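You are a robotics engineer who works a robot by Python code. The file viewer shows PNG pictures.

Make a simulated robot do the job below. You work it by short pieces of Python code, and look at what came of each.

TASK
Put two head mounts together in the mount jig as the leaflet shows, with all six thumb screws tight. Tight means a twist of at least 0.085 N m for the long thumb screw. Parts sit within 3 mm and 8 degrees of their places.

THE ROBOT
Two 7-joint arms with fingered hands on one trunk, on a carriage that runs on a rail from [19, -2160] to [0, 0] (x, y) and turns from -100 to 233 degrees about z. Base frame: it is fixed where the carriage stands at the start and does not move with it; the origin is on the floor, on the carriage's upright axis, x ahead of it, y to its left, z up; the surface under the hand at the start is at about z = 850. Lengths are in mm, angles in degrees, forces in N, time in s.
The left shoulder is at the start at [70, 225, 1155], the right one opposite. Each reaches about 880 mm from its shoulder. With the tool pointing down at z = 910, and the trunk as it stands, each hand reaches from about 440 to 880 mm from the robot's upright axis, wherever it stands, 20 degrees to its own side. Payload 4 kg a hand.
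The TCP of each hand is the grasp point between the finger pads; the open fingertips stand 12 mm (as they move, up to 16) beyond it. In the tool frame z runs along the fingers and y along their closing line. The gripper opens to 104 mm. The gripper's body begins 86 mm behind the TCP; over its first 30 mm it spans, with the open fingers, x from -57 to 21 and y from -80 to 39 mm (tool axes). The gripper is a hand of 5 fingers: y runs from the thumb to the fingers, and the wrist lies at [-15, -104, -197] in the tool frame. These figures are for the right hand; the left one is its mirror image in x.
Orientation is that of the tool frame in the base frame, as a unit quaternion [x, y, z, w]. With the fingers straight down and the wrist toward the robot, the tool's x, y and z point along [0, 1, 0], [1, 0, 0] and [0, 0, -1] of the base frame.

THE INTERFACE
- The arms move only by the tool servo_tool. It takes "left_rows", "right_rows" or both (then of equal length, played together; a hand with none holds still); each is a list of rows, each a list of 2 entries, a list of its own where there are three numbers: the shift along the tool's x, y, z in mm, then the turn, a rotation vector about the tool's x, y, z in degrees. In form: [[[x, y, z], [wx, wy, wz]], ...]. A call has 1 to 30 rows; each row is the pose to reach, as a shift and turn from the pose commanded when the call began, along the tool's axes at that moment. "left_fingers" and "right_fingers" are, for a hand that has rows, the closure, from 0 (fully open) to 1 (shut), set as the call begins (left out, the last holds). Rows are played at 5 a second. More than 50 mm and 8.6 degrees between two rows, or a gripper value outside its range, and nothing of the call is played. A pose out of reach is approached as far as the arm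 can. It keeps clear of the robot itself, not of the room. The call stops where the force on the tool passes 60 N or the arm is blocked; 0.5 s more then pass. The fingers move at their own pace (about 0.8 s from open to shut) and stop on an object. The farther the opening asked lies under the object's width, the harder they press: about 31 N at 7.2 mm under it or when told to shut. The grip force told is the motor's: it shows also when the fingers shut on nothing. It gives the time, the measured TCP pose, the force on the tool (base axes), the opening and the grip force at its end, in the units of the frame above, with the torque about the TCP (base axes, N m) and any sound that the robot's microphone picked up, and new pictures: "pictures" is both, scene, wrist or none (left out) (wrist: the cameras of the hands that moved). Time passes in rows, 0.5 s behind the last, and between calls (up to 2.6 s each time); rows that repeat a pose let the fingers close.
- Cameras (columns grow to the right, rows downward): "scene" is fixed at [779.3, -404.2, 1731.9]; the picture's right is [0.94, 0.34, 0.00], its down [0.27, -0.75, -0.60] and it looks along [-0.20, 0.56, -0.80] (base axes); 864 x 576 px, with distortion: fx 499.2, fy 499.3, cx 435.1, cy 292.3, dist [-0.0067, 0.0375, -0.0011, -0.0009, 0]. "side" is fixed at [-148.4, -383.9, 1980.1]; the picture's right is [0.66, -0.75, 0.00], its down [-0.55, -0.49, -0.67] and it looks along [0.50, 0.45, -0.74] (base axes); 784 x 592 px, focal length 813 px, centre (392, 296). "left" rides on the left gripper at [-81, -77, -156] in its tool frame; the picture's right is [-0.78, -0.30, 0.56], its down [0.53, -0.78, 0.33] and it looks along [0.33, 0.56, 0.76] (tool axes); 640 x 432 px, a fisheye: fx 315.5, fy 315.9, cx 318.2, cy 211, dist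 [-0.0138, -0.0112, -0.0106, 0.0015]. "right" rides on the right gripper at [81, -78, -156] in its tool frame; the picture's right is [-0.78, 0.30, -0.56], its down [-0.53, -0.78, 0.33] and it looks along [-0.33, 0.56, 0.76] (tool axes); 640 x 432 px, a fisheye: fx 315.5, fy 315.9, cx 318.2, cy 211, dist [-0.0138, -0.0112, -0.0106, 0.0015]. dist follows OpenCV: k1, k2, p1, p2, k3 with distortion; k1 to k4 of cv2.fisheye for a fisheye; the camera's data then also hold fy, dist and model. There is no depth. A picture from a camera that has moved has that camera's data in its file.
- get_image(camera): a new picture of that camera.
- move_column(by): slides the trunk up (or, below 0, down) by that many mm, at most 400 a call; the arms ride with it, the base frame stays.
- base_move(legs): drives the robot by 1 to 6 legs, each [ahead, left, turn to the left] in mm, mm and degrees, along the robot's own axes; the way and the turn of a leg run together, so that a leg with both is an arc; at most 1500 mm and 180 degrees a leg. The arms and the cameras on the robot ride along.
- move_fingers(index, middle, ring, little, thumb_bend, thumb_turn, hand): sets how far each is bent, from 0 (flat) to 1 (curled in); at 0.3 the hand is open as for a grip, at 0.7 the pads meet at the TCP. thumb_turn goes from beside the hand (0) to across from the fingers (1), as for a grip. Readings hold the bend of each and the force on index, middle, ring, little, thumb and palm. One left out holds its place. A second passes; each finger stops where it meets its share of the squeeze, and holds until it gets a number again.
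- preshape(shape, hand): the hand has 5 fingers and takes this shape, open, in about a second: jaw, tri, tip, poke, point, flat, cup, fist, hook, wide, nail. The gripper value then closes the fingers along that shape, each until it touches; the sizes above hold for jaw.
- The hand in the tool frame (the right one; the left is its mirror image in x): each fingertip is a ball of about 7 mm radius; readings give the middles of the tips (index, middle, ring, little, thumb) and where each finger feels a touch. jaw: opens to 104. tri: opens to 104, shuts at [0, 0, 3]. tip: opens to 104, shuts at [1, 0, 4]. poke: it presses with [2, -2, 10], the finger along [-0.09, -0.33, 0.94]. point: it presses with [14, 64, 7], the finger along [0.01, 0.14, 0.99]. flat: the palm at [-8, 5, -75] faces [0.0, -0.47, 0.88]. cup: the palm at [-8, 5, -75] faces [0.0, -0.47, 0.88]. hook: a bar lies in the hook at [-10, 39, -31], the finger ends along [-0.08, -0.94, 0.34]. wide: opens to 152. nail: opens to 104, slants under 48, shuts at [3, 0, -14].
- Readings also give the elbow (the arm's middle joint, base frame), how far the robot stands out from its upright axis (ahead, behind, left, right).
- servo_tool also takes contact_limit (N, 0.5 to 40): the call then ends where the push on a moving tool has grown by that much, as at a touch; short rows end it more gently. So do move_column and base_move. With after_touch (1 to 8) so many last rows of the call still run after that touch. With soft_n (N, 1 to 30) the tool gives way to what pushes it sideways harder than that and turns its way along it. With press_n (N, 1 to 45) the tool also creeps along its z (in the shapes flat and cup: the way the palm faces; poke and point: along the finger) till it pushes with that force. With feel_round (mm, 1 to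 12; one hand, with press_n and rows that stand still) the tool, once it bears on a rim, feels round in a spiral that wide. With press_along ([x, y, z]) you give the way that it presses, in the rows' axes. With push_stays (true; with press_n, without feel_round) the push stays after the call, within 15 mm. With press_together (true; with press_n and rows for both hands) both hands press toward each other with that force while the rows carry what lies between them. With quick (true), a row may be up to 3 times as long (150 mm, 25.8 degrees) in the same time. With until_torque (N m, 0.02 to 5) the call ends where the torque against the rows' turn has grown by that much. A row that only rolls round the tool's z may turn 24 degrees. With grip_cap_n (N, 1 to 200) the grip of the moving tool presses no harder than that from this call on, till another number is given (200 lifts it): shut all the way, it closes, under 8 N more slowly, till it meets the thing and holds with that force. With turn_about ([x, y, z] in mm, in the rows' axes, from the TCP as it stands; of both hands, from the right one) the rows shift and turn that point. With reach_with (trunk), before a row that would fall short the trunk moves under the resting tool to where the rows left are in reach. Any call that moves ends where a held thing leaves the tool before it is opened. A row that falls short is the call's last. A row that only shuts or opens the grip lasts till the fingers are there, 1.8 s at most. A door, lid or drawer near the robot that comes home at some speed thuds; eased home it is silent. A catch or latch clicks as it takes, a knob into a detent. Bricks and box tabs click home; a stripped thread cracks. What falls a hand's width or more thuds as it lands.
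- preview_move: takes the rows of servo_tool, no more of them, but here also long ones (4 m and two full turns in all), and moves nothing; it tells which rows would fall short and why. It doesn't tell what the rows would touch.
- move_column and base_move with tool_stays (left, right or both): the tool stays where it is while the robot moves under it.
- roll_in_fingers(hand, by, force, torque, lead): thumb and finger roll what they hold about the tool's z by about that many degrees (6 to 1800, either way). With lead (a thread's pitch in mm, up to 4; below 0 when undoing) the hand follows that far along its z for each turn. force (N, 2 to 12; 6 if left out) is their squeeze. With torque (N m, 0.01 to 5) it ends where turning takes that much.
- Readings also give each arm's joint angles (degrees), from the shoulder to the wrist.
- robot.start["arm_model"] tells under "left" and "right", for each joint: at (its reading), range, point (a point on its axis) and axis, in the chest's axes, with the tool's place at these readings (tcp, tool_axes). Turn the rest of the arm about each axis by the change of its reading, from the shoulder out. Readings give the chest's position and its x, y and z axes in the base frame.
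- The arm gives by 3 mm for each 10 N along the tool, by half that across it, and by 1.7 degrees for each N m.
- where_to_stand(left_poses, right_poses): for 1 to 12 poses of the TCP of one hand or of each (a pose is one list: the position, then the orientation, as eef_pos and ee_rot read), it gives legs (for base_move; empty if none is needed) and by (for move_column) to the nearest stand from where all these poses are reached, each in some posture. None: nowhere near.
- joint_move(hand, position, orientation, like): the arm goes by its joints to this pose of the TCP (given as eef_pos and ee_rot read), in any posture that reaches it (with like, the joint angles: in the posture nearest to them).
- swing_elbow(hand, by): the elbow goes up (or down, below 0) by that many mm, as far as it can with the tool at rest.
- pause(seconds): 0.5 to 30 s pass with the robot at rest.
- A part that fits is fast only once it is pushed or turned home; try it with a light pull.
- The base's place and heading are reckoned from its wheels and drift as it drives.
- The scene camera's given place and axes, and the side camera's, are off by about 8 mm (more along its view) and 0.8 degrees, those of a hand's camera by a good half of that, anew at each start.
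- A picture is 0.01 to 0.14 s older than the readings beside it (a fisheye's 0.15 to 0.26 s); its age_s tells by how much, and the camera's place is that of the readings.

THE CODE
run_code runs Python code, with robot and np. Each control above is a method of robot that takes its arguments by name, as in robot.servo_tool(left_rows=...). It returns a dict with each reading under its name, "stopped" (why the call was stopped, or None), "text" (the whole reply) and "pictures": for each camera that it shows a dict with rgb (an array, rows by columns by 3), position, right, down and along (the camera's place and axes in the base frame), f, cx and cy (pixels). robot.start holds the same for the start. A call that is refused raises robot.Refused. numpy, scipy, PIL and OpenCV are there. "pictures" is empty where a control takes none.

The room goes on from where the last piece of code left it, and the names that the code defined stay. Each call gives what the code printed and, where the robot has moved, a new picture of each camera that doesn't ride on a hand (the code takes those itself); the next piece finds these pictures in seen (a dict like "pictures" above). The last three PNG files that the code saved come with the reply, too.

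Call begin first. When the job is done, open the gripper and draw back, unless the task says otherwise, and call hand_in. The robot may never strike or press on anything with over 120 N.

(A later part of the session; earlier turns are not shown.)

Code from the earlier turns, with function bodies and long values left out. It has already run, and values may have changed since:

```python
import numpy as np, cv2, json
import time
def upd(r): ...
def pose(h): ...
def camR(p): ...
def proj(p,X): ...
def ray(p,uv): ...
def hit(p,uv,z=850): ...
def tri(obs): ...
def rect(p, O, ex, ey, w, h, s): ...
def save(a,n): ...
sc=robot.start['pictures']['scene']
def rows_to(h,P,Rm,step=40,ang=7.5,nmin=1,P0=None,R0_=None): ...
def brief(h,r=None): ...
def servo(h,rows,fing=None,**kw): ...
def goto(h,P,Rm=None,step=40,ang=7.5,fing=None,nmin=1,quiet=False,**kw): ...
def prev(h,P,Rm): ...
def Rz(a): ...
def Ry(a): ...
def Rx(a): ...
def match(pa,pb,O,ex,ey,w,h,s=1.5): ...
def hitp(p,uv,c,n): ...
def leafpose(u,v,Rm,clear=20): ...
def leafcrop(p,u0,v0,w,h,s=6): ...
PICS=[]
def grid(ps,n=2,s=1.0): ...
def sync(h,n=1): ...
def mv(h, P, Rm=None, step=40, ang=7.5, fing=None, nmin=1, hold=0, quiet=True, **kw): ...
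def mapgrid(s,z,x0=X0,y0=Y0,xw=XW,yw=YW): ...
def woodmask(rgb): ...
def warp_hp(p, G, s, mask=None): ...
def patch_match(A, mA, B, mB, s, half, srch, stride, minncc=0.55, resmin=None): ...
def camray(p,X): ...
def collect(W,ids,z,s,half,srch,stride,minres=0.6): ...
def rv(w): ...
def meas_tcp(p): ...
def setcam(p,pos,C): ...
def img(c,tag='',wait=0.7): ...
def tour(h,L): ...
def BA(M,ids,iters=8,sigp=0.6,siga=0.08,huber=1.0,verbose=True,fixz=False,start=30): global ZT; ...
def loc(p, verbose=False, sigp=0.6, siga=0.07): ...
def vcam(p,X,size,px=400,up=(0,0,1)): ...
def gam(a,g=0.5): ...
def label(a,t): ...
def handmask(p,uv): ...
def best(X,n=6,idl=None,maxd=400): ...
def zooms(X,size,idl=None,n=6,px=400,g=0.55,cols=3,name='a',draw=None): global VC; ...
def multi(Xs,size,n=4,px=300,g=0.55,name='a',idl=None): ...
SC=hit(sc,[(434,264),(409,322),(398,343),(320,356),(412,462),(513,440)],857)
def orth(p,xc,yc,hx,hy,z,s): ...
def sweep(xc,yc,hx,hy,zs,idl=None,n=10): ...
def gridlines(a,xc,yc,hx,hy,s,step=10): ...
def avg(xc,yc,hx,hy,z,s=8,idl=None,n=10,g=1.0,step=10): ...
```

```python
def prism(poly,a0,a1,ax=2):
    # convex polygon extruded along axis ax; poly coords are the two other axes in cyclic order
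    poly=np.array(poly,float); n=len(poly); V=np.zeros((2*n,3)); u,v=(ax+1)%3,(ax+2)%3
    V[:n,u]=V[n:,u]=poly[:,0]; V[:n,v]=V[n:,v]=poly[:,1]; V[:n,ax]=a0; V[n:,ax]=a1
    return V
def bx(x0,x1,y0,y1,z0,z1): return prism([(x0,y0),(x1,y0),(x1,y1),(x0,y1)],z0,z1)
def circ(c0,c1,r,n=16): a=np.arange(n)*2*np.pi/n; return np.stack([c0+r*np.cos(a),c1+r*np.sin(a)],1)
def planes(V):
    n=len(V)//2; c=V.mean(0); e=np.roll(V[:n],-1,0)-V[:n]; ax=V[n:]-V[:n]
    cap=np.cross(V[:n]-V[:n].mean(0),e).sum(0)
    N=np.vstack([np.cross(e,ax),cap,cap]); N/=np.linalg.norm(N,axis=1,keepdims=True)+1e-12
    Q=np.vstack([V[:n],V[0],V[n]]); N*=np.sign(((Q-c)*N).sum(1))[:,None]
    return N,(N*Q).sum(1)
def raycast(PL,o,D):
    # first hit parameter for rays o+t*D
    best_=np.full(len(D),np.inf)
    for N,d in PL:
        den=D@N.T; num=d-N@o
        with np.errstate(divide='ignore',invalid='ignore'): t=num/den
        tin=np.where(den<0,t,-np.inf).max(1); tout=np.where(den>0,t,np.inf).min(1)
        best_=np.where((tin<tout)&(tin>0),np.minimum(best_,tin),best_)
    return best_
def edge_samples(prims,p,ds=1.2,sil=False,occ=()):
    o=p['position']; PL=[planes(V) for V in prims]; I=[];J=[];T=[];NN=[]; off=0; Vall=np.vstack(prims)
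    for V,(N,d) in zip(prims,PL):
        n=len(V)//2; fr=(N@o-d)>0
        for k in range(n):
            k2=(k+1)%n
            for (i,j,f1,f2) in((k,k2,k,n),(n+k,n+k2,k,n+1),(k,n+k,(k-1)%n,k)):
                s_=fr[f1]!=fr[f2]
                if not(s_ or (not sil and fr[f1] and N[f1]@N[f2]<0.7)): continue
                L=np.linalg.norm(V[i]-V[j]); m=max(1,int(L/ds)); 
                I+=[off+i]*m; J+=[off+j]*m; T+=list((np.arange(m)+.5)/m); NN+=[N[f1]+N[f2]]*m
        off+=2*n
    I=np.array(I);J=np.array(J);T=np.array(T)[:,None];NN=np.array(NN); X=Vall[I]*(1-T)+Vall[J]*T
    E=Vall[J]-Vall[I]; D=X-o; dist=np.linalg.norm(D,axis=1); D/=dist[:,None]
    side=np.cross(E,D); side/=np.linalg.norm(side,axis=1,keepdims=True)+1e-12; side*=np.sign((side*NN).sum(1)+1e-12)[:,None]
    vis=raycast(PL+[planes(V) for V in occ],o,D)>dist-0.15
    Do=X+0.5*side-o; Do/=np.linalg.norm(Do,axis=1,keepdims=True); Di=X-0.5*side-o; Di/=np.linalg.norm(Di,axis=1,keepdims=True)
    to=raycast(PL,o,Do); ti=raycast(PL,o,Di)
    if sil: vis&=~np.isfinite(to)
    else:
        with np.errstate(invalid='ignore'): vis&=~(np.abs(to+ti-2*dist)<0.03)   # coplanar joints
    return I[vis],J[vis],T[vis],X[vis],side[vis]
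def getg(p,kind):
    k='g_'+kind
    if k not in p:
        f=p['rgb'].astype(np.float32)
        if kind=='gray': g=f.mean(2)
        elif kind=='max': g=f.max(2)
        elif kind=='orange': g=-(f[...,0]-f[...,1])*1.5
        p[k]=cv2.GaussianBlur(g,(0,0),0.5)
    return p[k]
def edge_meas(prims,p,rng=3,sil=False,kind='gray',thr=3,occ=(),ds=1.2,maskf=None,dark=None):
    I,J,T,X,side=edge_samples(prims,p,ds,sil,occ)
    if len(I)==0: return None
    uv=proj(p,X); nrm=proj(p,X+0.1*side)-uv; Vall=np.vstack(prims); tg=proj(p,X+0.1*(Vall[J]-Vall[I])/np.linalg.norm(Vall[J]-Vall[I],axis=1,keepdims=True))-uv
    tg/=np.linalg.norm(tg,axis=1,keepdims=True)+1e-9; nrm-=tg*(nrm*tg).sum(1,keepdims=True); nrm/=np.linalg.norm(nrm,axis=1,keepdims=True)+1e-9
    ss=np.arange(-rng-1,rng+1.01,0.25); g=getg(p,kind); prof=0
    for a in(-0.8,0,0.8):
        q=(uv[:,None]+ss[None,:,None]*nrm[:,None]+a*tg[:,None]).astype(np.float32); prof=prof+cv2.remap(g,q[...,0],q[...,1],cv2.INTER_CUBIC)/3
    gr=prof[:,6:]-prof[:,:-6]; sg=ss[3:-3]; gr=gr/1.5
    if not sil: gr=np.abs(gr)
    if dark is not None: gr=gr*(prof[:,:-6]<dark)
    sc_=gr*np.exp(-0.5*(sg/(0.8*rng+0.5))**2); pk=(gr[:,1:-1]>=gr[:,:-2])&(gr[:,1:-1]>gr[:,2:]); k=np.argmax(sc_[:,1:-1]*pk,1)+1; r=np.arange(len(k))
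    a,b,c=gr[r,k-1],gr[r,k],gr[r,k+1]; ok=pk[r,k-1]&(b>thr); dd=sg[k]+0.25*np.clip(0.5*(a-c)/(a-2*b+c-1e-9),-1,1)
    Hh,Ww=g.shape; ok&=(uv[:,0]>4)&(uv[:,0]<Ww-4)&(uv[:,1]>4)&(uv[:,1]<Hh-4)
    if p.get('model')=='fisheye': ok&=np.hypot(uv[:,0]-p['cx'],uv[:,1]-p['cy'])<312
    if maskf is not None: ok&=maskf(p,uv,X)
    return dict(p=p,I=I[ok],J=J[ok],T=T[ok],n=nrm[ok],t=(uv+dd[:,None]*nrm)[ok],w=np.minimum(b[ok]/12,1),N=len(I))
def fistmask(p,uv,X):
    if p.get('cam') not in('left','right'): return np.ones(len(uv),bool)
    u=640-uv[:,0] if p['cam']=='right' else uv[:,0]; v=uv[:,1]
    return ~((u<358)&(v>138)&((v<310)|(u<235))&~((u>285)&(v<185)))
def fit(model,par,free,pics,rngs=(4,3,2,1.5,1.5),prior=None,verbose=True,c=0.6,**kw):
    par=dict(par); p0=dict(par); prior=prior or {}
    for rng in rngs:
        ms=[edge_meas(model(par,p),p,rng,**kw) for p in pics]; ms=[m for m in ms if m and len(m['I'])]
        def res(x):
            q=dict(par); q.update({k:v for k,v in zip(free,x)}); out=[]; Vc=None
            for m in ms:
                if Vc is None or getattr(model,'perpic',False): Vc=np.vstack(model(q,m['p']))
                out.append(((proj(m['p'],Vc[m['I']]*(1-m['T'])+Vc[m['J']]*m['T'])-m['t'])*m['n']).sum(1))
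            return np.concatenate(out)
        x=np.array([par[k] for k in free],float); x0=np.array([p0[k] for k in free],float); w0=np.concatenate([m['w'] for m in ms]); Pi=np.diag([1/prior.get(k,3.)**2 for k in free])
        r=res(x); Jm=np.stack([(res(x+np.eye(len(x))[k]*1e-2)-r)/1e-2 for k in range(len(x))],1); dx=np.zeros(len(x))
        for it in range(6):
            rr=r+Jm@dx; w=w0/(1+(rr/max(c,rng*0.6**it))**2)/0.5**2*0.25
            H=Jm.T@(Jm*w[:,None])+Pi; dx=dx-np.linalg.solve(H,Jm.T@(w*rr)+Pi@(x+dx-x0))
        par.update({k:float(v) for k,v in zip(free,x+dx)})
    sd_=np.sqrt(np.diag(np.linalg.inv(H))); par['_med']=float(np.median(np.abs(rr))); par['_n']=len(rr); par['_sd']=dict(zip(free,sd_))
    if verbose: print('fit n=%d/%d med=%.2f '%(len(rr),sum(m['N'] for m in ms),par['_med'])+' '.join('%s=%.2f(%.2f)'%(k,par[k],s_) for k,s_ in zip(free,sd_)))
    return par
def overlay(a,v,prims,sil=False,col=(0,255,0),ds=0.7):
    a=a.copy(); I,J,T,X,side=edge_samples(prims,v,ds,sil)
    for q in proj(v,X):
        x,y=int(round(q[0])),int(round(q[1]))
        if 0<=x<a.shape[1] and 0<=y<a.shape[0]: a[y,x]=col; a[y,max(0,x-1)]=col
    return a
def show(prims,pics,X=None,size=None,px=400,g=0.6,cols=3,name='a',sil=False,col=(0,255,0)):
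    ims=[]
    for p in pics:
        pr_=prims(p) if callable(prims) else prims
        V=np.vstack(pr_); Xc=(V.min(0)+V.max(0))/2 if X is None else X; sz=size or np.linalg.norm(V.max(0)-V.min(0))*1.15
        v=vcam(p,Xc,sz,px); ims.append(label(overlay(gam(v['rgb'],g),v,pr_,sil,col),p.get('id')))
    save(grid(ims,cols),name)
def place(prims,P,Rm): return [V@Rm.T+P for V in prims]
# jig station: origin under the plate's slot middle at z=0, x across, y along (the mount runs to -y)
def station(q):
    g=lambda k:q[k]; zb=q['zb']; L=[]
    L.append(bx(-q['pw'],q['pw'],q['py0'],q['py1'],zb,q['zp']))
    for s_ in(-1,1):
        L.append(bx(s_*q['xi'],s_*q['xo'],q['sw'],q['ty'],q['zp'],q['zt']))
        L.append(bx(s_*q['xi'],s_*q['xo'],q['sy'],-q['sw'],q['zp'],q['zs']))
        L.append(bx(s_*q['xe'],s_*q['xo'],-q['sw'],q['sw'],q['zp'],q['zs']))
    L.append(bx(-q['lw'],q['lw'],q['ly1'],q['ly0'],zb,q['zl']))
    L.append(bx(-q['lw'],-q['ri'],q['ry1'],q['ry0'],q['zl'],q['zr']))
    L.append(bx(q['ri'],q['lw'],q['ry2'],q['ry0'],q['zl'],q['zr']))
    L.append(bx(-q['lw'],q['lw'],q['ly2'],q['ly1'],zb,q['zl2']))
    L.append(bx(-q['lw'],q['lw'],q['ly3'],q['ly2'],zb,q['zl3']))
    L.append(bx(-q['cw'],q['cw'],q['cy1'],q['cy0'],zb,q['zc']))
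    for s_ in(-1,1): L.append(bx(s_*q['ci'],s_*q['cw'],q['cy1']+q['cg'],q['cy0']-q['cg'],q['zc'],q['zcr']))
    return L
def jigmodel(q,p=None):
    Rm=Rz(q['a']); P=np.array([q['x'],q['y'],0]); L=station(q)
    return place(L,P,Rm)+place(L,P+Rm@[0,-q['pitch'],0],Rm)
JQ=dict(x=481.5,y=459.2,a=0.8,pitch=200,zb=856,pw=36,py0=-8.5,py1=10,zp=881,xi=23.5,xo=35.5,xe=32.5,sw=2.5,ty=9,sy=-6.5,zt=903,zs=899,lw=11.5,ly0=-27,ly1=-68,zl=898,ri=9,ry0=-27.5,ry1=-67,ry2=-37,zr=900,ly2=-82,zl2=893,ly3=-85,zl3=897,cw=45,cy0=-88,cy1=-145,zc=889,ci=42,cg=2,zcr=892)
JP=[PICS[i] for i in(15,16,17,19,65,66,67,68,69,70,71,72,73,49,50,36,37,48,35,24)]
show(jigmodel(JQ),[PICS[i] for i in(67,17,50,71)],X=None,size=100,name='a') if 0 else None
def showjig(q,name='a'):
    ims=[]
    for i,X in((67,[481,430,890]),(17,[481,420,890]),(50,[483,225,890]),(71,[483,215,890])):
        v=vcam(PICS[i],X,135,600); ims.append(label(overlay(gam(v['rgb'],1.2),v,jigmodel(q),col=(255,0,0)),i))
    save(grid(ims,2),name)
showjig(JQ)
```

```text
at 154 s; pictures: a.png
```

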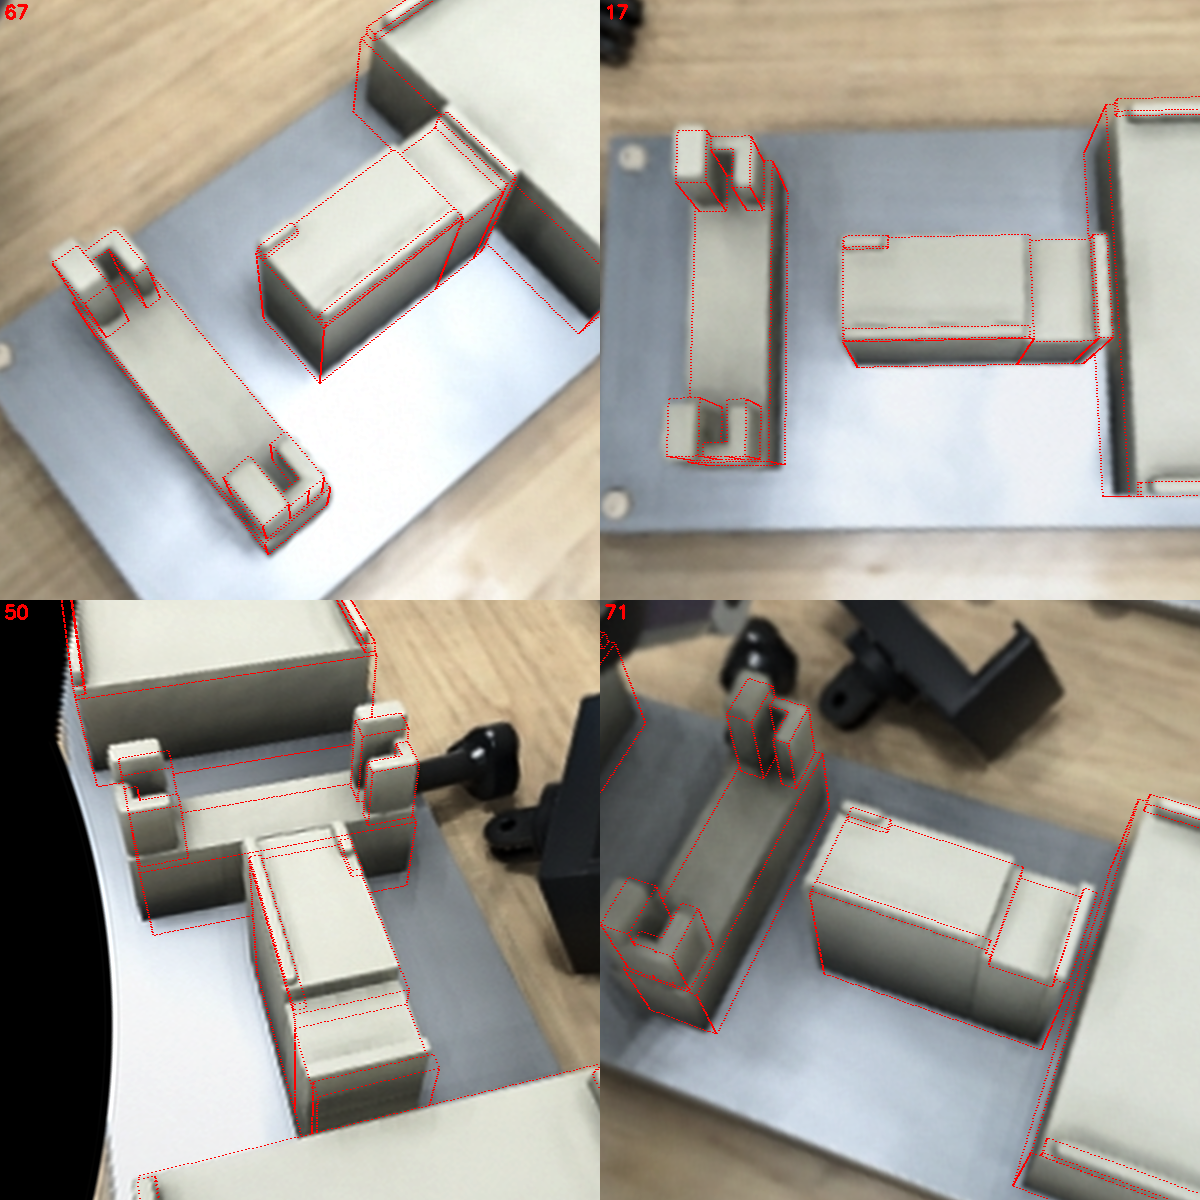

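```python
t=time.time()
JQ.update(zb=858,cy0=-90)
JQ=fit(jigmodel,JQ,['x','y','a','pitch','zb','cy0','cy1','zc','cw','zp','zl'],JP,rngs=(4,3),maskf=fistmask,ds=2.5)
fr=[k for k in JQ if not k.startswith('_')]
JQ=fit(jigmodel,JQ,fr,JP,rngs=(2.5,2,1.5,1.2),maskf=fistmask,ds=1.5)
print(time.time()-t); showjig(JQ)
```

```text
fit n=18012/27001 med=0.72 x=481.08(0.02) y=459.39(0.02) a=0.54(0.01) pitch=199.97(0.02) zb=861.89(0.06) cy0=-89.73(0.03) cy1=-145.55(0.03) zc=892.27(0.04) cw=43.78(0.03) zp=885.12(0.06) zl=903.47(0.08)
fit n=31118/51333 med=0.36 x=480.92(0.02) y=459.12(0.03) a=0.49(0.00) pitch=199.95(0.02) zb=862.01(0.05) pw=36.80(0.03) py0=-8.28(0.04) py1=10.40(0.04) zp=885.03(0.04) xi=24.51(0.03) xo=36.01(0.03) xe=32.83(0.07) sw=2.74(0.03) ty=9.03(0.04) sy=-6.88(0.04) zt=906.64(0.08) zs=899.79(0.07) lw=11.18(0.01) ly0=-26.54(0.04) ly1=-67.98(0.06) zl=904.74(0.06) ri=9.07(0.03) ry0=-27.04(0.09) ry1=-67.83(0.19) ry2=-36.85(0.16) zr=904.99(0.08) ly2=-81.80(0.05) zl2=898.29(0.09) ly3=-83.82(0.05) zl3=898.08(0.08) cw=43.54(0.02) cy0=-89.43(0.03) cy1=-145.34(0.03) zc=892.06(0.04) ci=40.53(0.02) cg=2.11(0.07) zcr=896.40(0.06)
13.281102418899536
at 154 s; pictures: a.png
```

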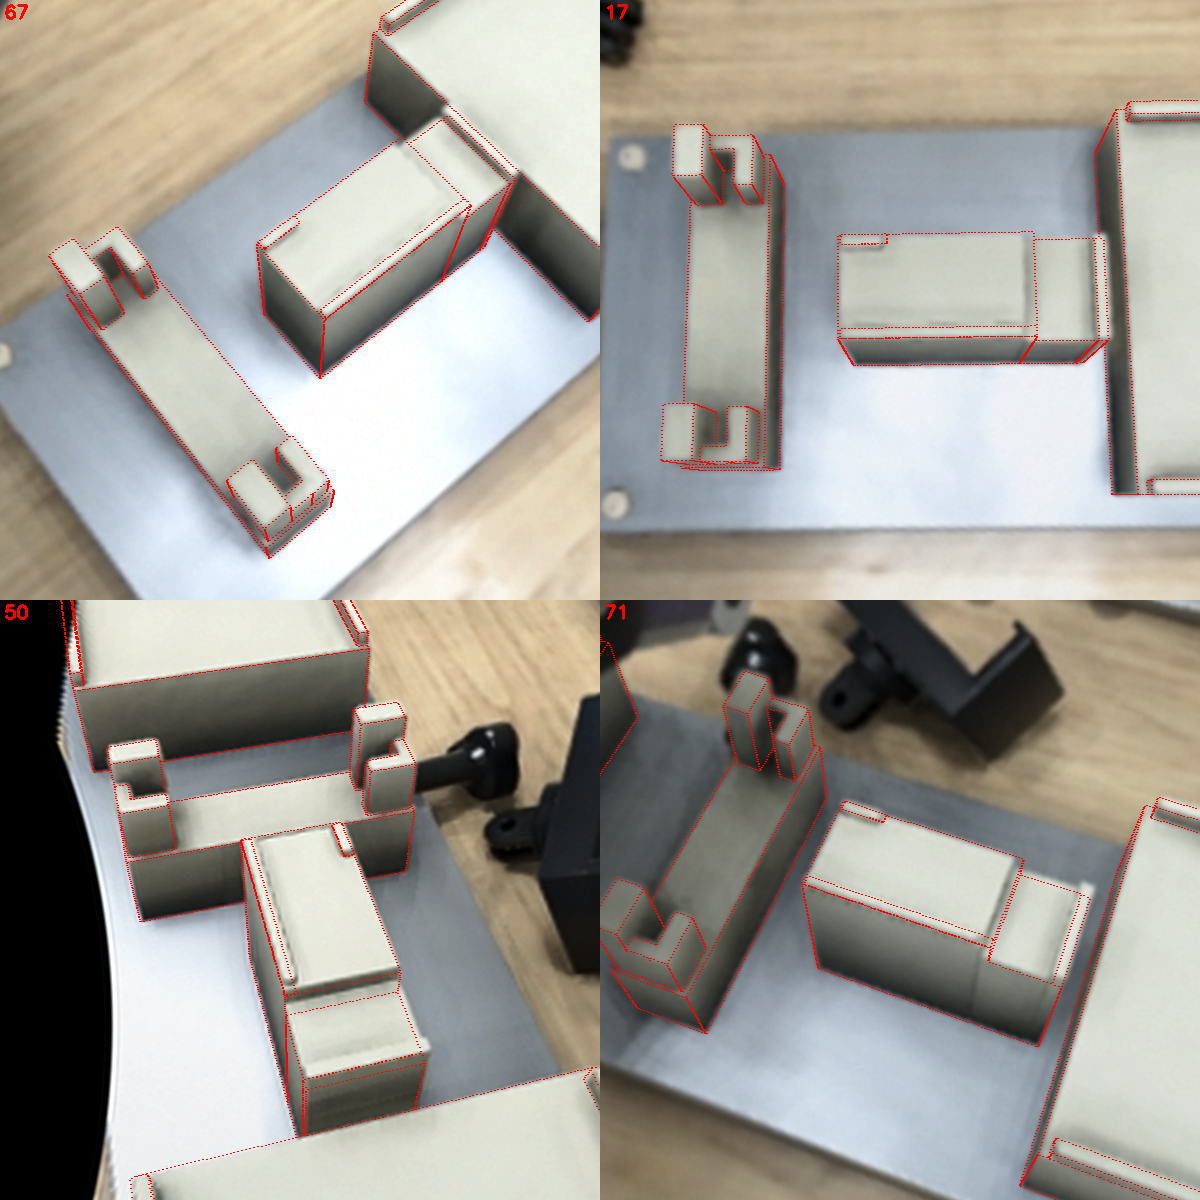

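```python
JQ.update(zl=904,zr=906,zl3=902,ly3=-84,ly2=-81.5,zl2=898.3)
JQ=fit(jigmodel,JQ,['zl','zr','zl3','ly3','ly2','zl2','ly1','ri','lw','ly0'],JP,rngs=(1.2,1.2,1.2),maskf=fistmask,ds=1.0)
def poseof(q,pre=''):
    return np.array([q[pre+'x'],q[pre+'y'],q[pre+'z']]), rv([q[pre+'rx'],q[pre+'ry'],q[pre+'rz']])@q[pre+'R']
POSE=['x','y','z','rx','ry','rz']
def mkpose(P,Rm,pre=''): return {pre+'x':P[0],pre+'y':P[1],pre+'z':P[2],pre+'rx':0.,pre+'ry':0.,pre+'rz':0.,pre+'R':np.array(Rm)}
# plate frame as in the jig: x across, y normal, z up from its bottom edge
def plate(q):
    t=q['t']; L=[bx(-q['s0'],q['s0'],-t,t,0,q['h']),bx(-q['tw'],q['tw'],-t,t,q['h'],q['th'])]
    for s_ in(-1,1):
        L+=[bx(s_*q['s1'],s_*q['w'],-t,t,0,q['h']),bx(s_*q['s0'],s_*q['s1'],-t,t,0,q['sz0']),bx(s_*q['s0'],s_*q['s1'],-t,t,q['sz1'],q['h'])]
        for f in(-1,1):
            L+=[bx(s_*q['r0'],s_*q['r1'],f*q['g'],f*q['rt'],q['rz0'],q['rz1']),bx(s_*q['r2'],s_*q['r1'],f*t,f*q['g'],q['rz0'],q['rz1'])]
    for f in(-1,1): L.append(bx(-q['r2'],q['r2'],f*t,f*q['bt'],q['rz0'],q['bz']))
    return L
zooms([690,235,866],90,idl=[52,50,51,49,72,71],name='a')
v=VC; 
for k,obs in dict(A1=[(52,(30,181)),(51,(59,317)),(50,(28,257))]).items(): pass
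print(hit(vcam(PICS[52],[690,235,862],100),[(30,181),(190,96),(328,248),(154,358),(257,131),(298,177)],868))
print(hit(vcam(PICS[54],[735,115,862],100),[(45,190),(246,22),(374,172),(191,350),(99,105),(162,56)],868))
```

```text
fit n=47743/78547 med=0.36 zl=904.70(0.04) zr=905.00(0.06) zl3=902.21(0.06) ly3=-83.74(0.03) ly2=-81.13(0.03) zl2=899.25(0.08) ly1=-67.93(0.05) ri=9.07(0.02) lw=11.19(0.01) ly0=-26.54(0.02)
[52, 50, 51, 49, 72, 71] [[0.22, 0.35, -0.91], [0.75, 0.4, -0.53], [0.56, 0.07, -0.83], [0.69, 0.31, -0.65], [0.6, -0.03, -0.8], [0.82, 0.15, -0.56]]
[[655.872 258.999 868.   ]
 [701.767 258.843 868.   ]
 [707.816 206.149 868.   ]
 [659.277 205.081 868.   ]
 [710.767 241.317 868.   ]
 [712.296 225.305 868.   ]]
[[716.183 147.282 868.   ]
 [781.684 129.146 868.   ]
 [761.456  81.544 868.   ]
 [702.417  97.579 868.   ]
 [741.634 148.782 868.   ]
 [761.651 142.662 868.   ]]
at 154 s; pictures: a.png
```

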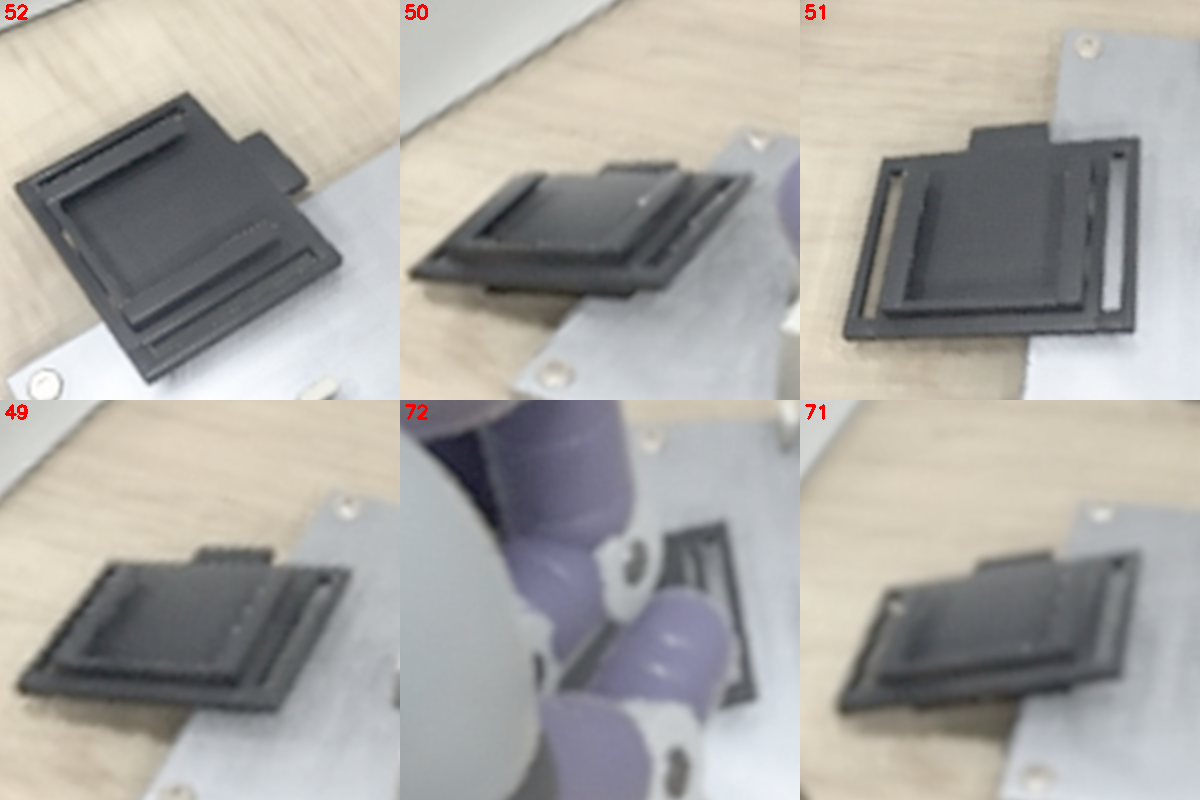

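```python
def tv(X,size,obs,px=400):
    return tri([(vcam(PICS[i],X,size,px),uv) for i,uv in obs.items()])
XA=[690,235,866]
cA=[tv(XA,90,o)[0] for o in [{52:(15,189),50:(11,273),51:(45,337),49:(20,290)},{52:(189,92),51:(85,158),49:(108,162)},{52:(341,260),50:(352,176),51:(340,138),49:(350,170)},{52:(150,382),51:(336,332),49:(278,309),50:(262,288)}]]
XB=[735,115,862]
cB=[tv(XB,100,o)[0] for o in [{54:(191,350),53:(273,332),52:(322,281),42:(332,267)},{54:(45,190),53:(74,271),52:(121,292),42:(143,309)},{54:(246,22),53:(156,22),42:(72,73)},{54:(374,172),53:(333,92),42:(249,55)}]]
print(np.array(cA),np.array(cB))
def frame4(c):
    # corners: bottom-left, top-left, top-right, bottom-right
    z=c[1]-c[0]+c[2]-c[3]; z/=np.linalg.norm(z); x=c[3]-c[0]+c[2]-c[1]; x-=z*(x@z); x/=np.linalg.norm(x)
    return (c[0]+c[3])/2, np.stack([x,np.cross(z,x),z],1)
PQ=dict(t=1.5,w=31,h=50,tw=9.5,th=58,s0=23.5,s1=28,sz0=4,sz1=46,r0=15,r1=21,r2=17.5,g=4.5,rt=6.5,rz0=2,rz1=42,bt=6.5,bz=5)
PA,RA=frame4(cA); PB,RB=frame4(cB); print(PA,RA,PB,RB)
q=dict(PQ,**mkpose(PA-[0,0,1],RA,'a'),**mkpose(PB-[0,0,1],RB,'b'))
def twoplates(q,p=None): L=plate(q); return place(L,*poseof(q,'a'))+place(L,*poseof(q,'b'))
pp=[PICS[i] for i in(52,51,50,49,42,26,25,54,53,27,71)]
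q=fit(twoplates,q,['a'+k for k in POSE]+['b'+k for k in POSE]+['w','h','th','tw'],pp,sil=True,maskf=fistmask,rngs=(4,3,2))
q=fit(twoplates,q,['a'+k for k in POSE]+['b'+k for k in POSE]+list(PQ),pp,sil=False,thr=2,maskf=fistmask,rngs=(2,1.5,1.2),prior={k:1 for k in PQ})
PL2=q
ims=[]
for i,X in((52,XA),(50,XA),(51,XA),(54,XB),(53,XB),(42,XB)):
    v=vcam(PICS[i],X,90,450); ims.append(overlay(gam(v['rgb'],.5),v,twoplates(q)))
save(grid(ims,3),'a')
```

```text
[[656.546 263.994 856.658]
 [705.787 265.891 855.134]
 [706.664 205.287 872.026]
 [658.363 203.777 872.215]] [[702.552  97.785 863.127]
 [714.634 143.589 876.979]
 [775.47  126.359 877.707]
 [763.86   80.842 862.02 ]]
[657.455 233.885 864.436] [[ 0.038 -0.008  0.999]
 [-0.965 -0.26   0.035]
 [ 0.259 -0.966 -0.018]] [733.206  89.314 862.574] [[ 0.968  0.078  0.24 ]
 [-0.252  0.289  0.924]
 [ 0.003 -0.954  0.299]]
fit n=5111/35206 med=0.47 ax=657.08(0.05) ay=233.81(0.05) az=864.42(0.13) arx=1.73(0.14) ary=0.43(0.12) arz=-0.42(0.07) bx=732.03(0.05) by=89.87(0.05) bz=865.05(0.14) brx=-1.40(0.06) bry=-3.48(0.17) brz=-1.24(0.07) w=30.99(0.04) h=49.23(0.07) th=58.00(3.00) tw=9.50(3.00)
fit n=16191/82653 med=0.41 ax=656.87(0.04) ay=234.26(0.03) az=863.56(0.07) arx=0.77(0.10) ary=0.02(0.06) arz=-0.66(0.03) bx=732.67(0.04) by=89.25(0.04) bz=863.07(1.00) brx=-0.72(0.04) bry=-1.47(0.12) brz=-0.56(0.04) t=0.30(0.03) w=31.88(0.03) h=50.25(0.06) tw=9.50(1.00) th=58.00(1.00) s0=24.97(0.03) s1=28.10(0.04) sz0=5.16(0.11) sz1=45.62(0.12) r0=16.27(0.06) r1=21.35(0.04) r2=17.71(0.04) g=6.23(0.11) rt=6.63(0.07) rz0=3.64(0.05) rz1=41.21(0.09) bt=6.24(0.05) bz=863.07(0.08)
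at 154 s; pictures: a.png
```

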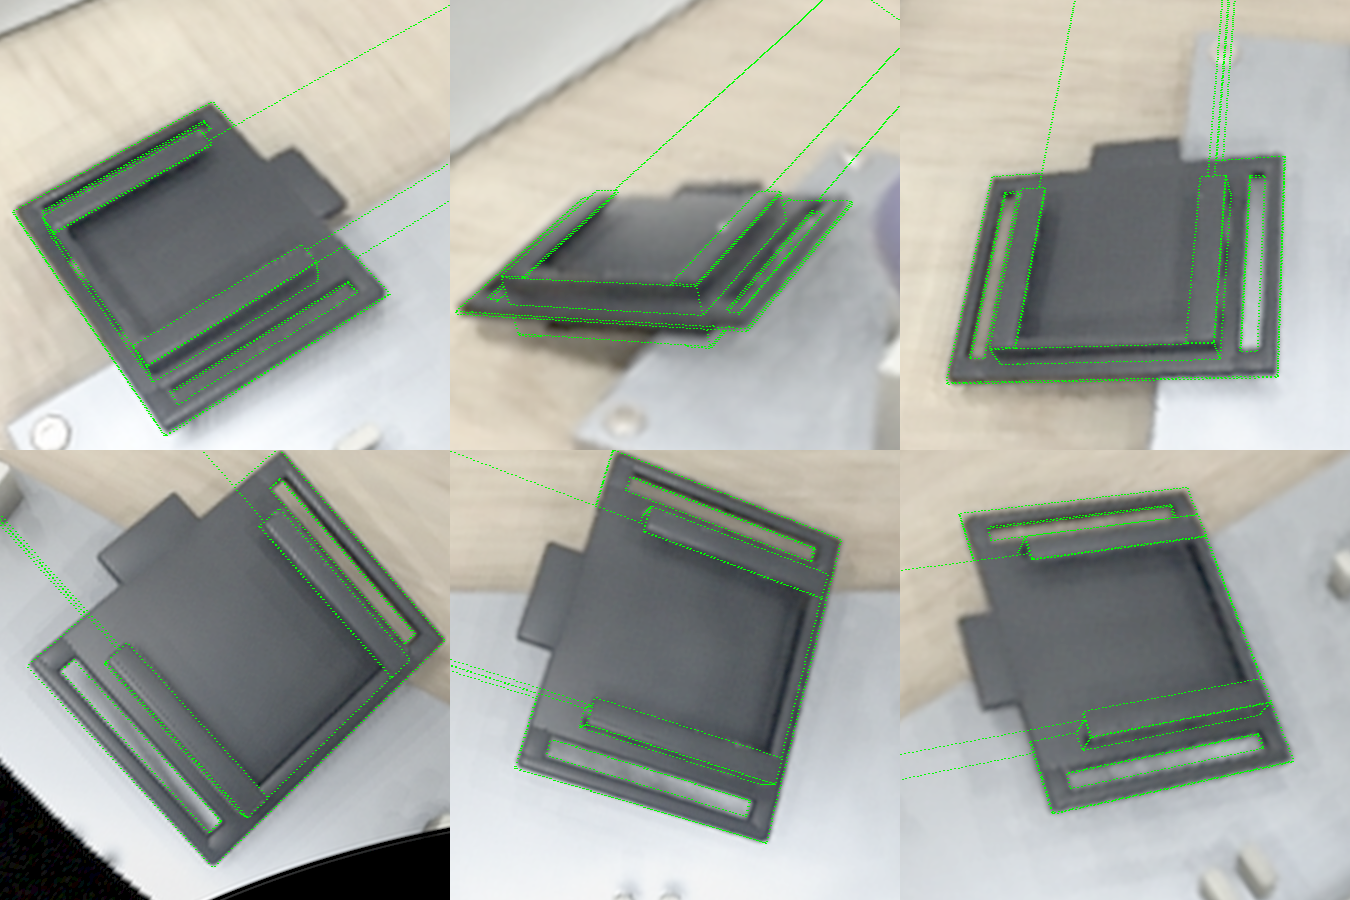

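```python
def plate(q):
    t=q['t']; L=[bx(-q['s0'],q['s0'],-t,t,0,q['h']),bx(-q['tw'],q['tw'],-t,t,q['h'],q['th'])]
    for s_ in(-1,1):
        L+=[bx(s_*q['s1'],s_*q['w'],-t,t,0,q['h']),bx(s_*q['s0'],s_*q['s1'],-t,t,0,q['sz0']),bx(s_*q['s0'],s_*q['s1'],-t,t,q['sz1'],q['h'])]
        for f,n in((-1,'F'),(1,'K')):
            L+=[bx(s_*q[n+'r0'],s_*q[n+'r1'],f*(q[n+'rt']-1.6),f*q[n+'rt'],q[n+'z0'],q[n+'z1']),bx(s_*(q[n+'r1']-2.5),s_*q[n+'r1'],f*t,f*(q[n+'rt']-1.6),q[n+'z0'],q[n+'z1'])]
    for f,n in((-1,'F'),(1,'K')): L.append(bx(-q[n+'r1']+2.5,q[n+'r1']-2.5,f*t,f*q[n+'rt'],q[n+'z0'],q[n+'z2']))
    return L
PQ=dict(t=1.5,w=31.3,h=49.5,tw=9.5,th=58,s0=24.5,s1=28,sz0=5,sz1=45,Fr0=16,Fr1=21.3,Frt=7,Fz0=3,Fz1=41,Fz2=6,Kr0=14,Kr1=19,Krt=5,Kz0=3,Kz1=41,Kz2=6)
q=dict(PQ,**mkpose(PA-[0,0,1],RA,'a'),**mkpose(PB,RB,'b'))
AB=['a'+k for k in POSE]+['b'+k for k in POSE]
q=fit(twoplates,q,AB+['w','h','th','tw'],pp,sil=True,maskf=fistmask,rngs=(4,3,2))
q=fit(twoplates,q,AB+list(PQ),pp,sil=False,thr=2,maskf=fistmask,rngs=(2,1.5,1.2),prior=dict({k:.5 for k in PQ},t=0.01))
PL2=q
ims=[]
for i,X in((52,XA),(50,XA),(51,XA),(54,XB),(53,XB),(50,XB)):
    v=vcam(PICS[i],X,90,450); ims.append(overlay(gam(v['rgb'],.5),v,twoplates(q)))
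save(grid(ims,3),'a')
```

```text
fit n=4465/6283 med=0.27 ax=657.06(0.05) ay=234.16(0.05) az=864.24(0.11) arx=0.68(0.13) ary=1.00(0.16) arz=-0.66(0.08) bx=732.23(0.06) by=89.71(0.04) bz=864.29(0.17) brx=-1.80(0.25) bry=-1.38(0.19) brz=-1.08(0.08) w=31.33(0.04) h=49.41(0.06) th=56.40(0.07) tw=9.44(0.08)
fit n=11047/17478 med=0.36 ax=656.98(0.04) ay=234.33(0.04) az=864.21(0.07) arx=-0.31(0.10) ary=0.88(0.11) arz=-0.90(0.06) bx=732.50(0.04) by=89.66(0.04) bz=863.77(0.11) brx=-1.56(0.17) bry=0.21(0.15) brz=-0.79(0.06) t=1.48(0.01) w=31.78(0.03) h=49.55(0.05) tw=9.71(0.07) th=56.54(0.06) s0=24.86(0.03) s1=28.73(0.04) sz0=4.89(0.11) sz1=44.98(0.10) Fr0=16.93(0.04) Fr1=21.62(0.04) Frt=6.28(0.06) Fz0=3.34(0.05) Fz1=40.70(0.10) Fz2=5.45(0.05) Kr0=14.00(0.50) Kr1=19.27(0.40) Krt=5.13(0.28) Kz0=3.40(0.39) Kz1=41.00(0.50) Kz2=6.00(0.50)
at 154 s; pictures: a.png
```

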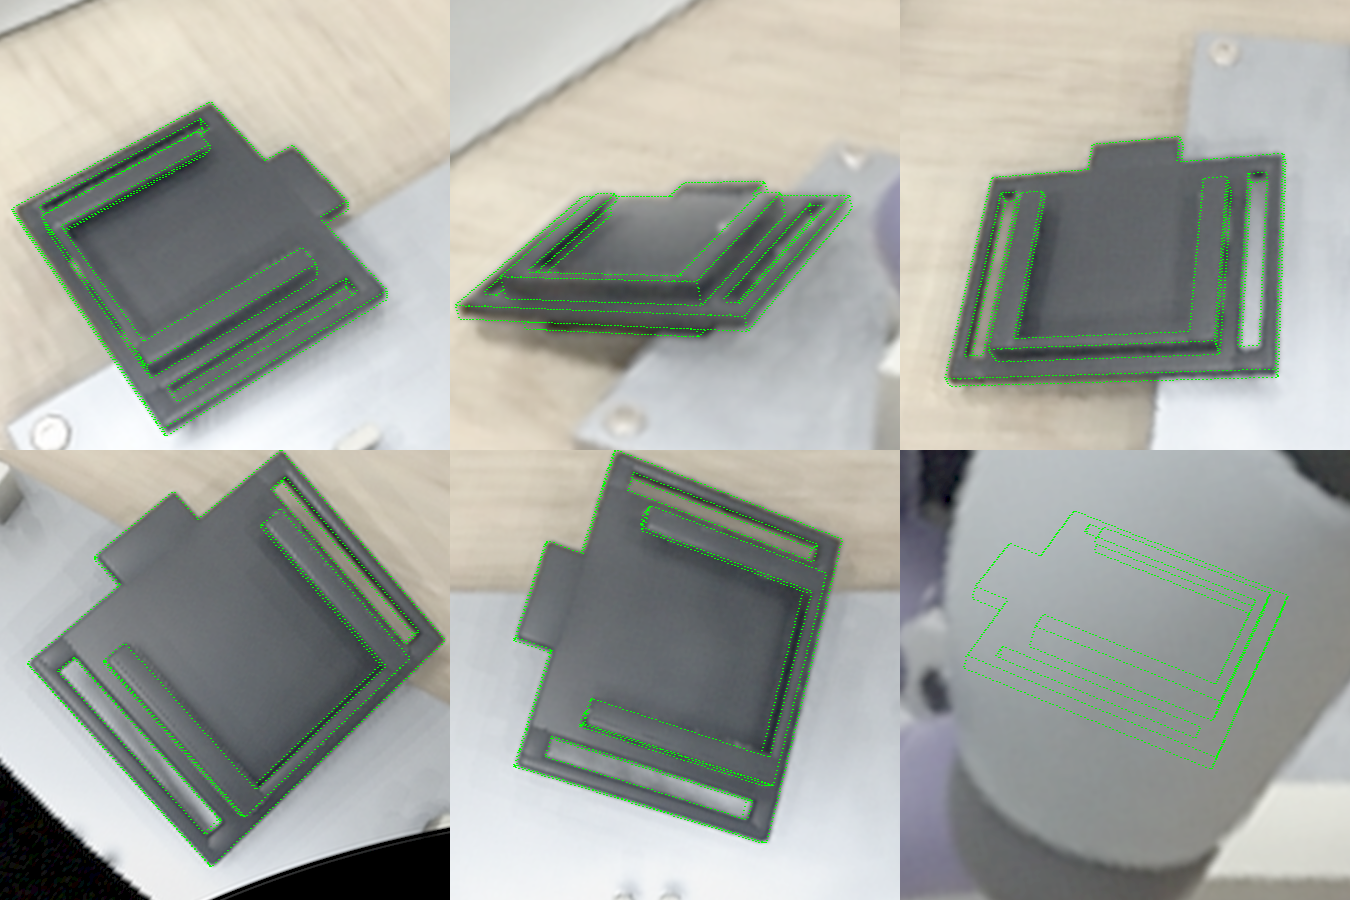

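```python
def dee(u0,uc,vc,r,n=9):
    # D shape: square end at u0, round end about (uc,vc)
    s_=np.sign(uc-u0); a=np.linspace(-np.pi/2,np.pi/2,n)
    return [(u0,vc-r)]+[(uc+s_*r*np.cos(t),vc+r*np.sin(t)) for t in a]+[(u0,vc+r)]
def sw(P): return [(b,a) for a,b in P]
def crect(w,z0,z1,c): return [(-w+c,z0),(w-c,z0),(w,z0+c),(w,z1-c),(w-c,z1),(-w+c,z1),(-w,z1-c),(-w,z0+c)]
# slider frame as in the jig: back face y=0, prongs to -y, z up from its bottom edge, nut below
def slider(q):
    L=[prism(sw(crect(q['w'],0,q['h'],q['c'])),-q['t'],0,1)]
    for k in(-1,0,1): z=q['pz']+k*q['pp']; L.append(prism(sw(dee(-q['t'],-q['hy'],0,q['r'])),z-q['pt'],z+q['pt']))
    z=q['pz']-q['pp']-q['pt']; L.append(prism(circ(0,-q['hy'],q['nr'],12),z-q['nh'],z))
    return L
def pad(q):
    return [prism(sw(crect(q['w'],0,q['h'],q['c'])),0,q['t'],1),prism(sw(crect(q['cw'],q['z0'],q['z1'],1.5)),q['t'],q['ct'],1)]
X=[662,-232,865]
cS=np.array([tv(X,70,o)[0] for o in [{58:(166,275),57:(240,395),59:(140,388),29:(135,387)},{58:(106,92),57:(256,192),59:(263,232),29:(265,224)},{58:(170,12),57:(168,133),59:(197,124),29:(203,130)},{58:(243,215),57:(156,352),59:(73,300),29:(70,303)}]]); print(cS)
X=[832,190,865]
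cT=np.array([tv(X,70,o)[0] for o in [{54:(110,228),53:(103,228),52:(97,252),42:(98,258)},{54:(138,43),53:(122,55),52:(103,70),42:(101,85)},{54:(277,108),53:(280,113),52:(276,94),42:(273,103)},{54:(237,298),53:(246,292),52:(258,282),42:(261,279)}]]); print(cT)
for c in(cS,cT): print(np.linalg.norm(c-np.roll(c,1,0),axis=1))
X=[712,-98,872]
print(tv(X,110,{56:(63,98),59:(110,46),58:(225,30)}),tv(X,110,{56:(65,255),59:(62,180),58:(108,68)}),tv(X,110,{56:(322,95),59:(338,110),58:(340,152)}),tv(X,110,{56:(324,254),58:(212,200),57:(193,297)}))
```

```text
[[ 666.489 -217.659  790.568]
 [ 653.057 -217.527  893.024]
 [ 664.017 -222.303  913.056]
 [ 681.932 -225.225  817.33 ]]
[[828.154 208.112 851.602]
 [837.19  207.218 887.983]
 [836.868 178.127 887.238]
 [826.67  178.43  851.366]]
[ 31.81  103.333  23.329  97.432]
[29.72  37.497 29.103 37.294]
(array([735.594, -66.95 , 901.451]), [[-0.6, 0.7], [1.2, -2.1], [-1.2, 1.0]]) (array([699.035, -67.342, 900.341]), [[0.6, 2.1], [0.8, -5.3], [-2.3, 2.1]]) (array([ 735.911, -126.407,  901.182]), [[-0.3, 1.8], [0.6, -2.6], [-0.5, 1.1]]) (array([ 699.934, -127.001,  901.352]), [[0.1, 0.1], [-0.9, 0.0], [1.0, -0.1]])
at 154 s; pictures: none, as the robot has not moved
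```

```python
X=[662,-232,865]
v=vcam(PICS[58],X,70); b=hit(v,[(166,275),(106,92)],851); tp=hit(v,[(170,12),(243,215)],876); print(b,tp)
v=vcam(PICS[57],X,70); print(hit(v,[(240,395),(256,192)],851),hit(v,[(168,133),(156,352)],876))
SQ=dict(w=15.5,h=40,c=1.5,t=3,pz=16,pp=6.4,pt=1.4,hy=13,r=7.5,nr=6,nh=3)
# A: bottom (nut) end is the +y end; width axis from the table up
z=b[0]-b[1]+tp[1]-tp[0]; z/=np.linalg.norm(z); x=tp[0]-b[1]+tp[1]-b[0]; x-=z*(x@z); x/=np.linalg.norm(x); y=np.cross(z,x)
if y[0]>0: x=-x; y=-y
PSA=(b[1]+tp[0])/2-z*1; RSA=np.stack([x,y,z],1); print(PSA,RSA)
PSB,RSB=frame4(cT)
if RSB[0,1]>0: RSB=RSB@Rz(180)
PSB=PSB-RSB[:,2]*1; print(PSB,RSB)
def twosl(q,p=None): L=slider(q); return place(L,*poseof(q,'a'))+place(L,*poseof(q,'b'))
q=dict(SQ,**mkpose(PSA,RSA,'a'),**mkpose(PSB,RSB,'b'))
sp=[PICS[i] for i in(58,57,59,29,30,31,54,53,52,27,26,42,51)]
q=fit(twosl,q,AB+['w','h','pz'],sp,sil=True,maskf=fistmask,rngs=(5,4,3,2),prior={k:10 for k in AB},dark=110)
q=fit(twosl,q,AB+list(SQ),sp,sil=True,maskf=fistmask,rngs=(2,1.5,1.2),prior={k:1 for k in SQ},dark=110)
SL2=q
ims=[]
for i,X in((58,[662,-232,865]),(57,[662,-232,865]),(30,[662,-232,865]),(59,[662,-232,865]),(54,[832,190,868]),(52,[832,190,868])):
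    v=vcam(PICS[i],X,65,400); ims.append(overlay(gam(v['rgb'],.5),v,twosl(q)))
save(grid(ims,3),'a')
DQ=dict(w=18.2,h=40,c=1.5,t=1.5,cw=15,z0=3,z1=37,ct=7)
def twopad(q,p=None): L=pad(q); return place(L,*poseof(q,'a'))+place(L,*poseof(q,'b'))
q=dict(DQ,**mkpose([717.3,-68,862],np.eye(3),'a'),**mkpose([717.9,-127.5,862],np.eye(3),'b'))
dp=[PICS[i] for i in(59,58,57,56,55,43,29,28,44,30,31)]
q=fit(twopad,q,AB+['w','h'],dp,sil=True,maskf=fistmask,rngs=(4,3,2),dark=110)
q=fit(twopad,q,AB+list(DQ),dp,sil=False,maskf=fistmask,rngs=(2,1.5,1.2),prior=dict({k:1 for k in DQ},az=.3,bz=.3)); PD2=q
show(twopad(q),[PICS[i] for i in(59,56,55)],X=[717,-98,880],size=110,name='b')
```

```text
[[ 650.853 -235.151  851.   ]
 [ 666.241 -199.969  851.   ]] [[ 678.654 -205.412  876.   ]
 [ 663.077 -241.45   876.   ]]
[[ 666.462 -200.289  851.   ]
 [ 649.494 -235.375  851.   ]] [[ 664.366 -241.073  876.   ]
 [ 679.299 -205.768  876.   ]]
[ 672.846 -201.773  863.5  ] [[ 0.439 -0.805 -0.399]
 [-0.191  0.35  -0.917]
 [ 0.878  0.479  0.   ]]
[827.155 193.287 850.518] [[ 0.029 -0.966  0.257]
 [ 1.     0.025 -0.016]
 [ 0.009  0.258  0.966]]
fit n=1386/3182 med=0.22 ax=671.82(0.11) ay=-202.62(0.08) az=863.38(0.21) arx=-0.21(0.41) ary=-0.23(0.35) arz=-0.60(0.25) bx=827.08(0.18) by=193.60(0.11) bz=850.94(0.19) brx=-0.81(0.32) bry=-0.26(0.41) brz=-2.62(0.53) w=14.69(0.06) h=38.66(0.12) pz=15.36(0.14)
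fit n=1386/3174 med=0.19 ax=671.82(0.16) ay=-202.52(0.08) az=863.31(0.21) arx=-0.09(0.45) ary=0.22(0.50) arz=-0.39(0.25) bx=827.06(0.18) by=193.57(0.11) bz=850.95(0.20) brx=-0.72(0.32) bry=-0.24(0.43) brz=-2.22(0.56) w=14.70(0.06) h=38.81(0.16) c=2.13(0.18) t=2.80(0.27) pz=15.60(0.15) pp=6.34(0.12) pt=1.07(0.11) hy=13.90(0.40) r=7.68(0.32) nr=6.78(0.39) nh=3.16(0.30)
fit n=2398/2909 med=0.45 ax=718.16(0.10) ay=-68.34(0.07) az=861.68(0.15) arx=-1.97(0.17) ary=-0.38(0.25) arz=0.45(0.18) bx=718.60(0.10) by=-128.57(0.07) bz=861.76(0.16) brx=-2.92(0.17) bry=-0.12(0.24) brz=-0.37(0.16) w=18.74(0.04) h=39.25(0.20)
fit n=4230/5551 med=0.37 ax=718.03(0.08) ay=-68.47(0.07) az=861.86(0.15) arx=-2.39(0.12) ary=-0.20(0.21) arz=0.58(0.14) bx=718.42(0.08) by=-129.12(0.06) bz=861.72(0.15) brx=-3.91(0.11) bry=0.26(0.19) brz=0.05(0.11) w=18.93(0.03) h=39.71(0.16) c=2.92(0.17) t=1.09(0.05) cw=15.14(0.05) z0=1.58(0.35) z1=36.64(0.17) ct=7.65(0.05)
at 154 s; pictures: a.png, b.png
```

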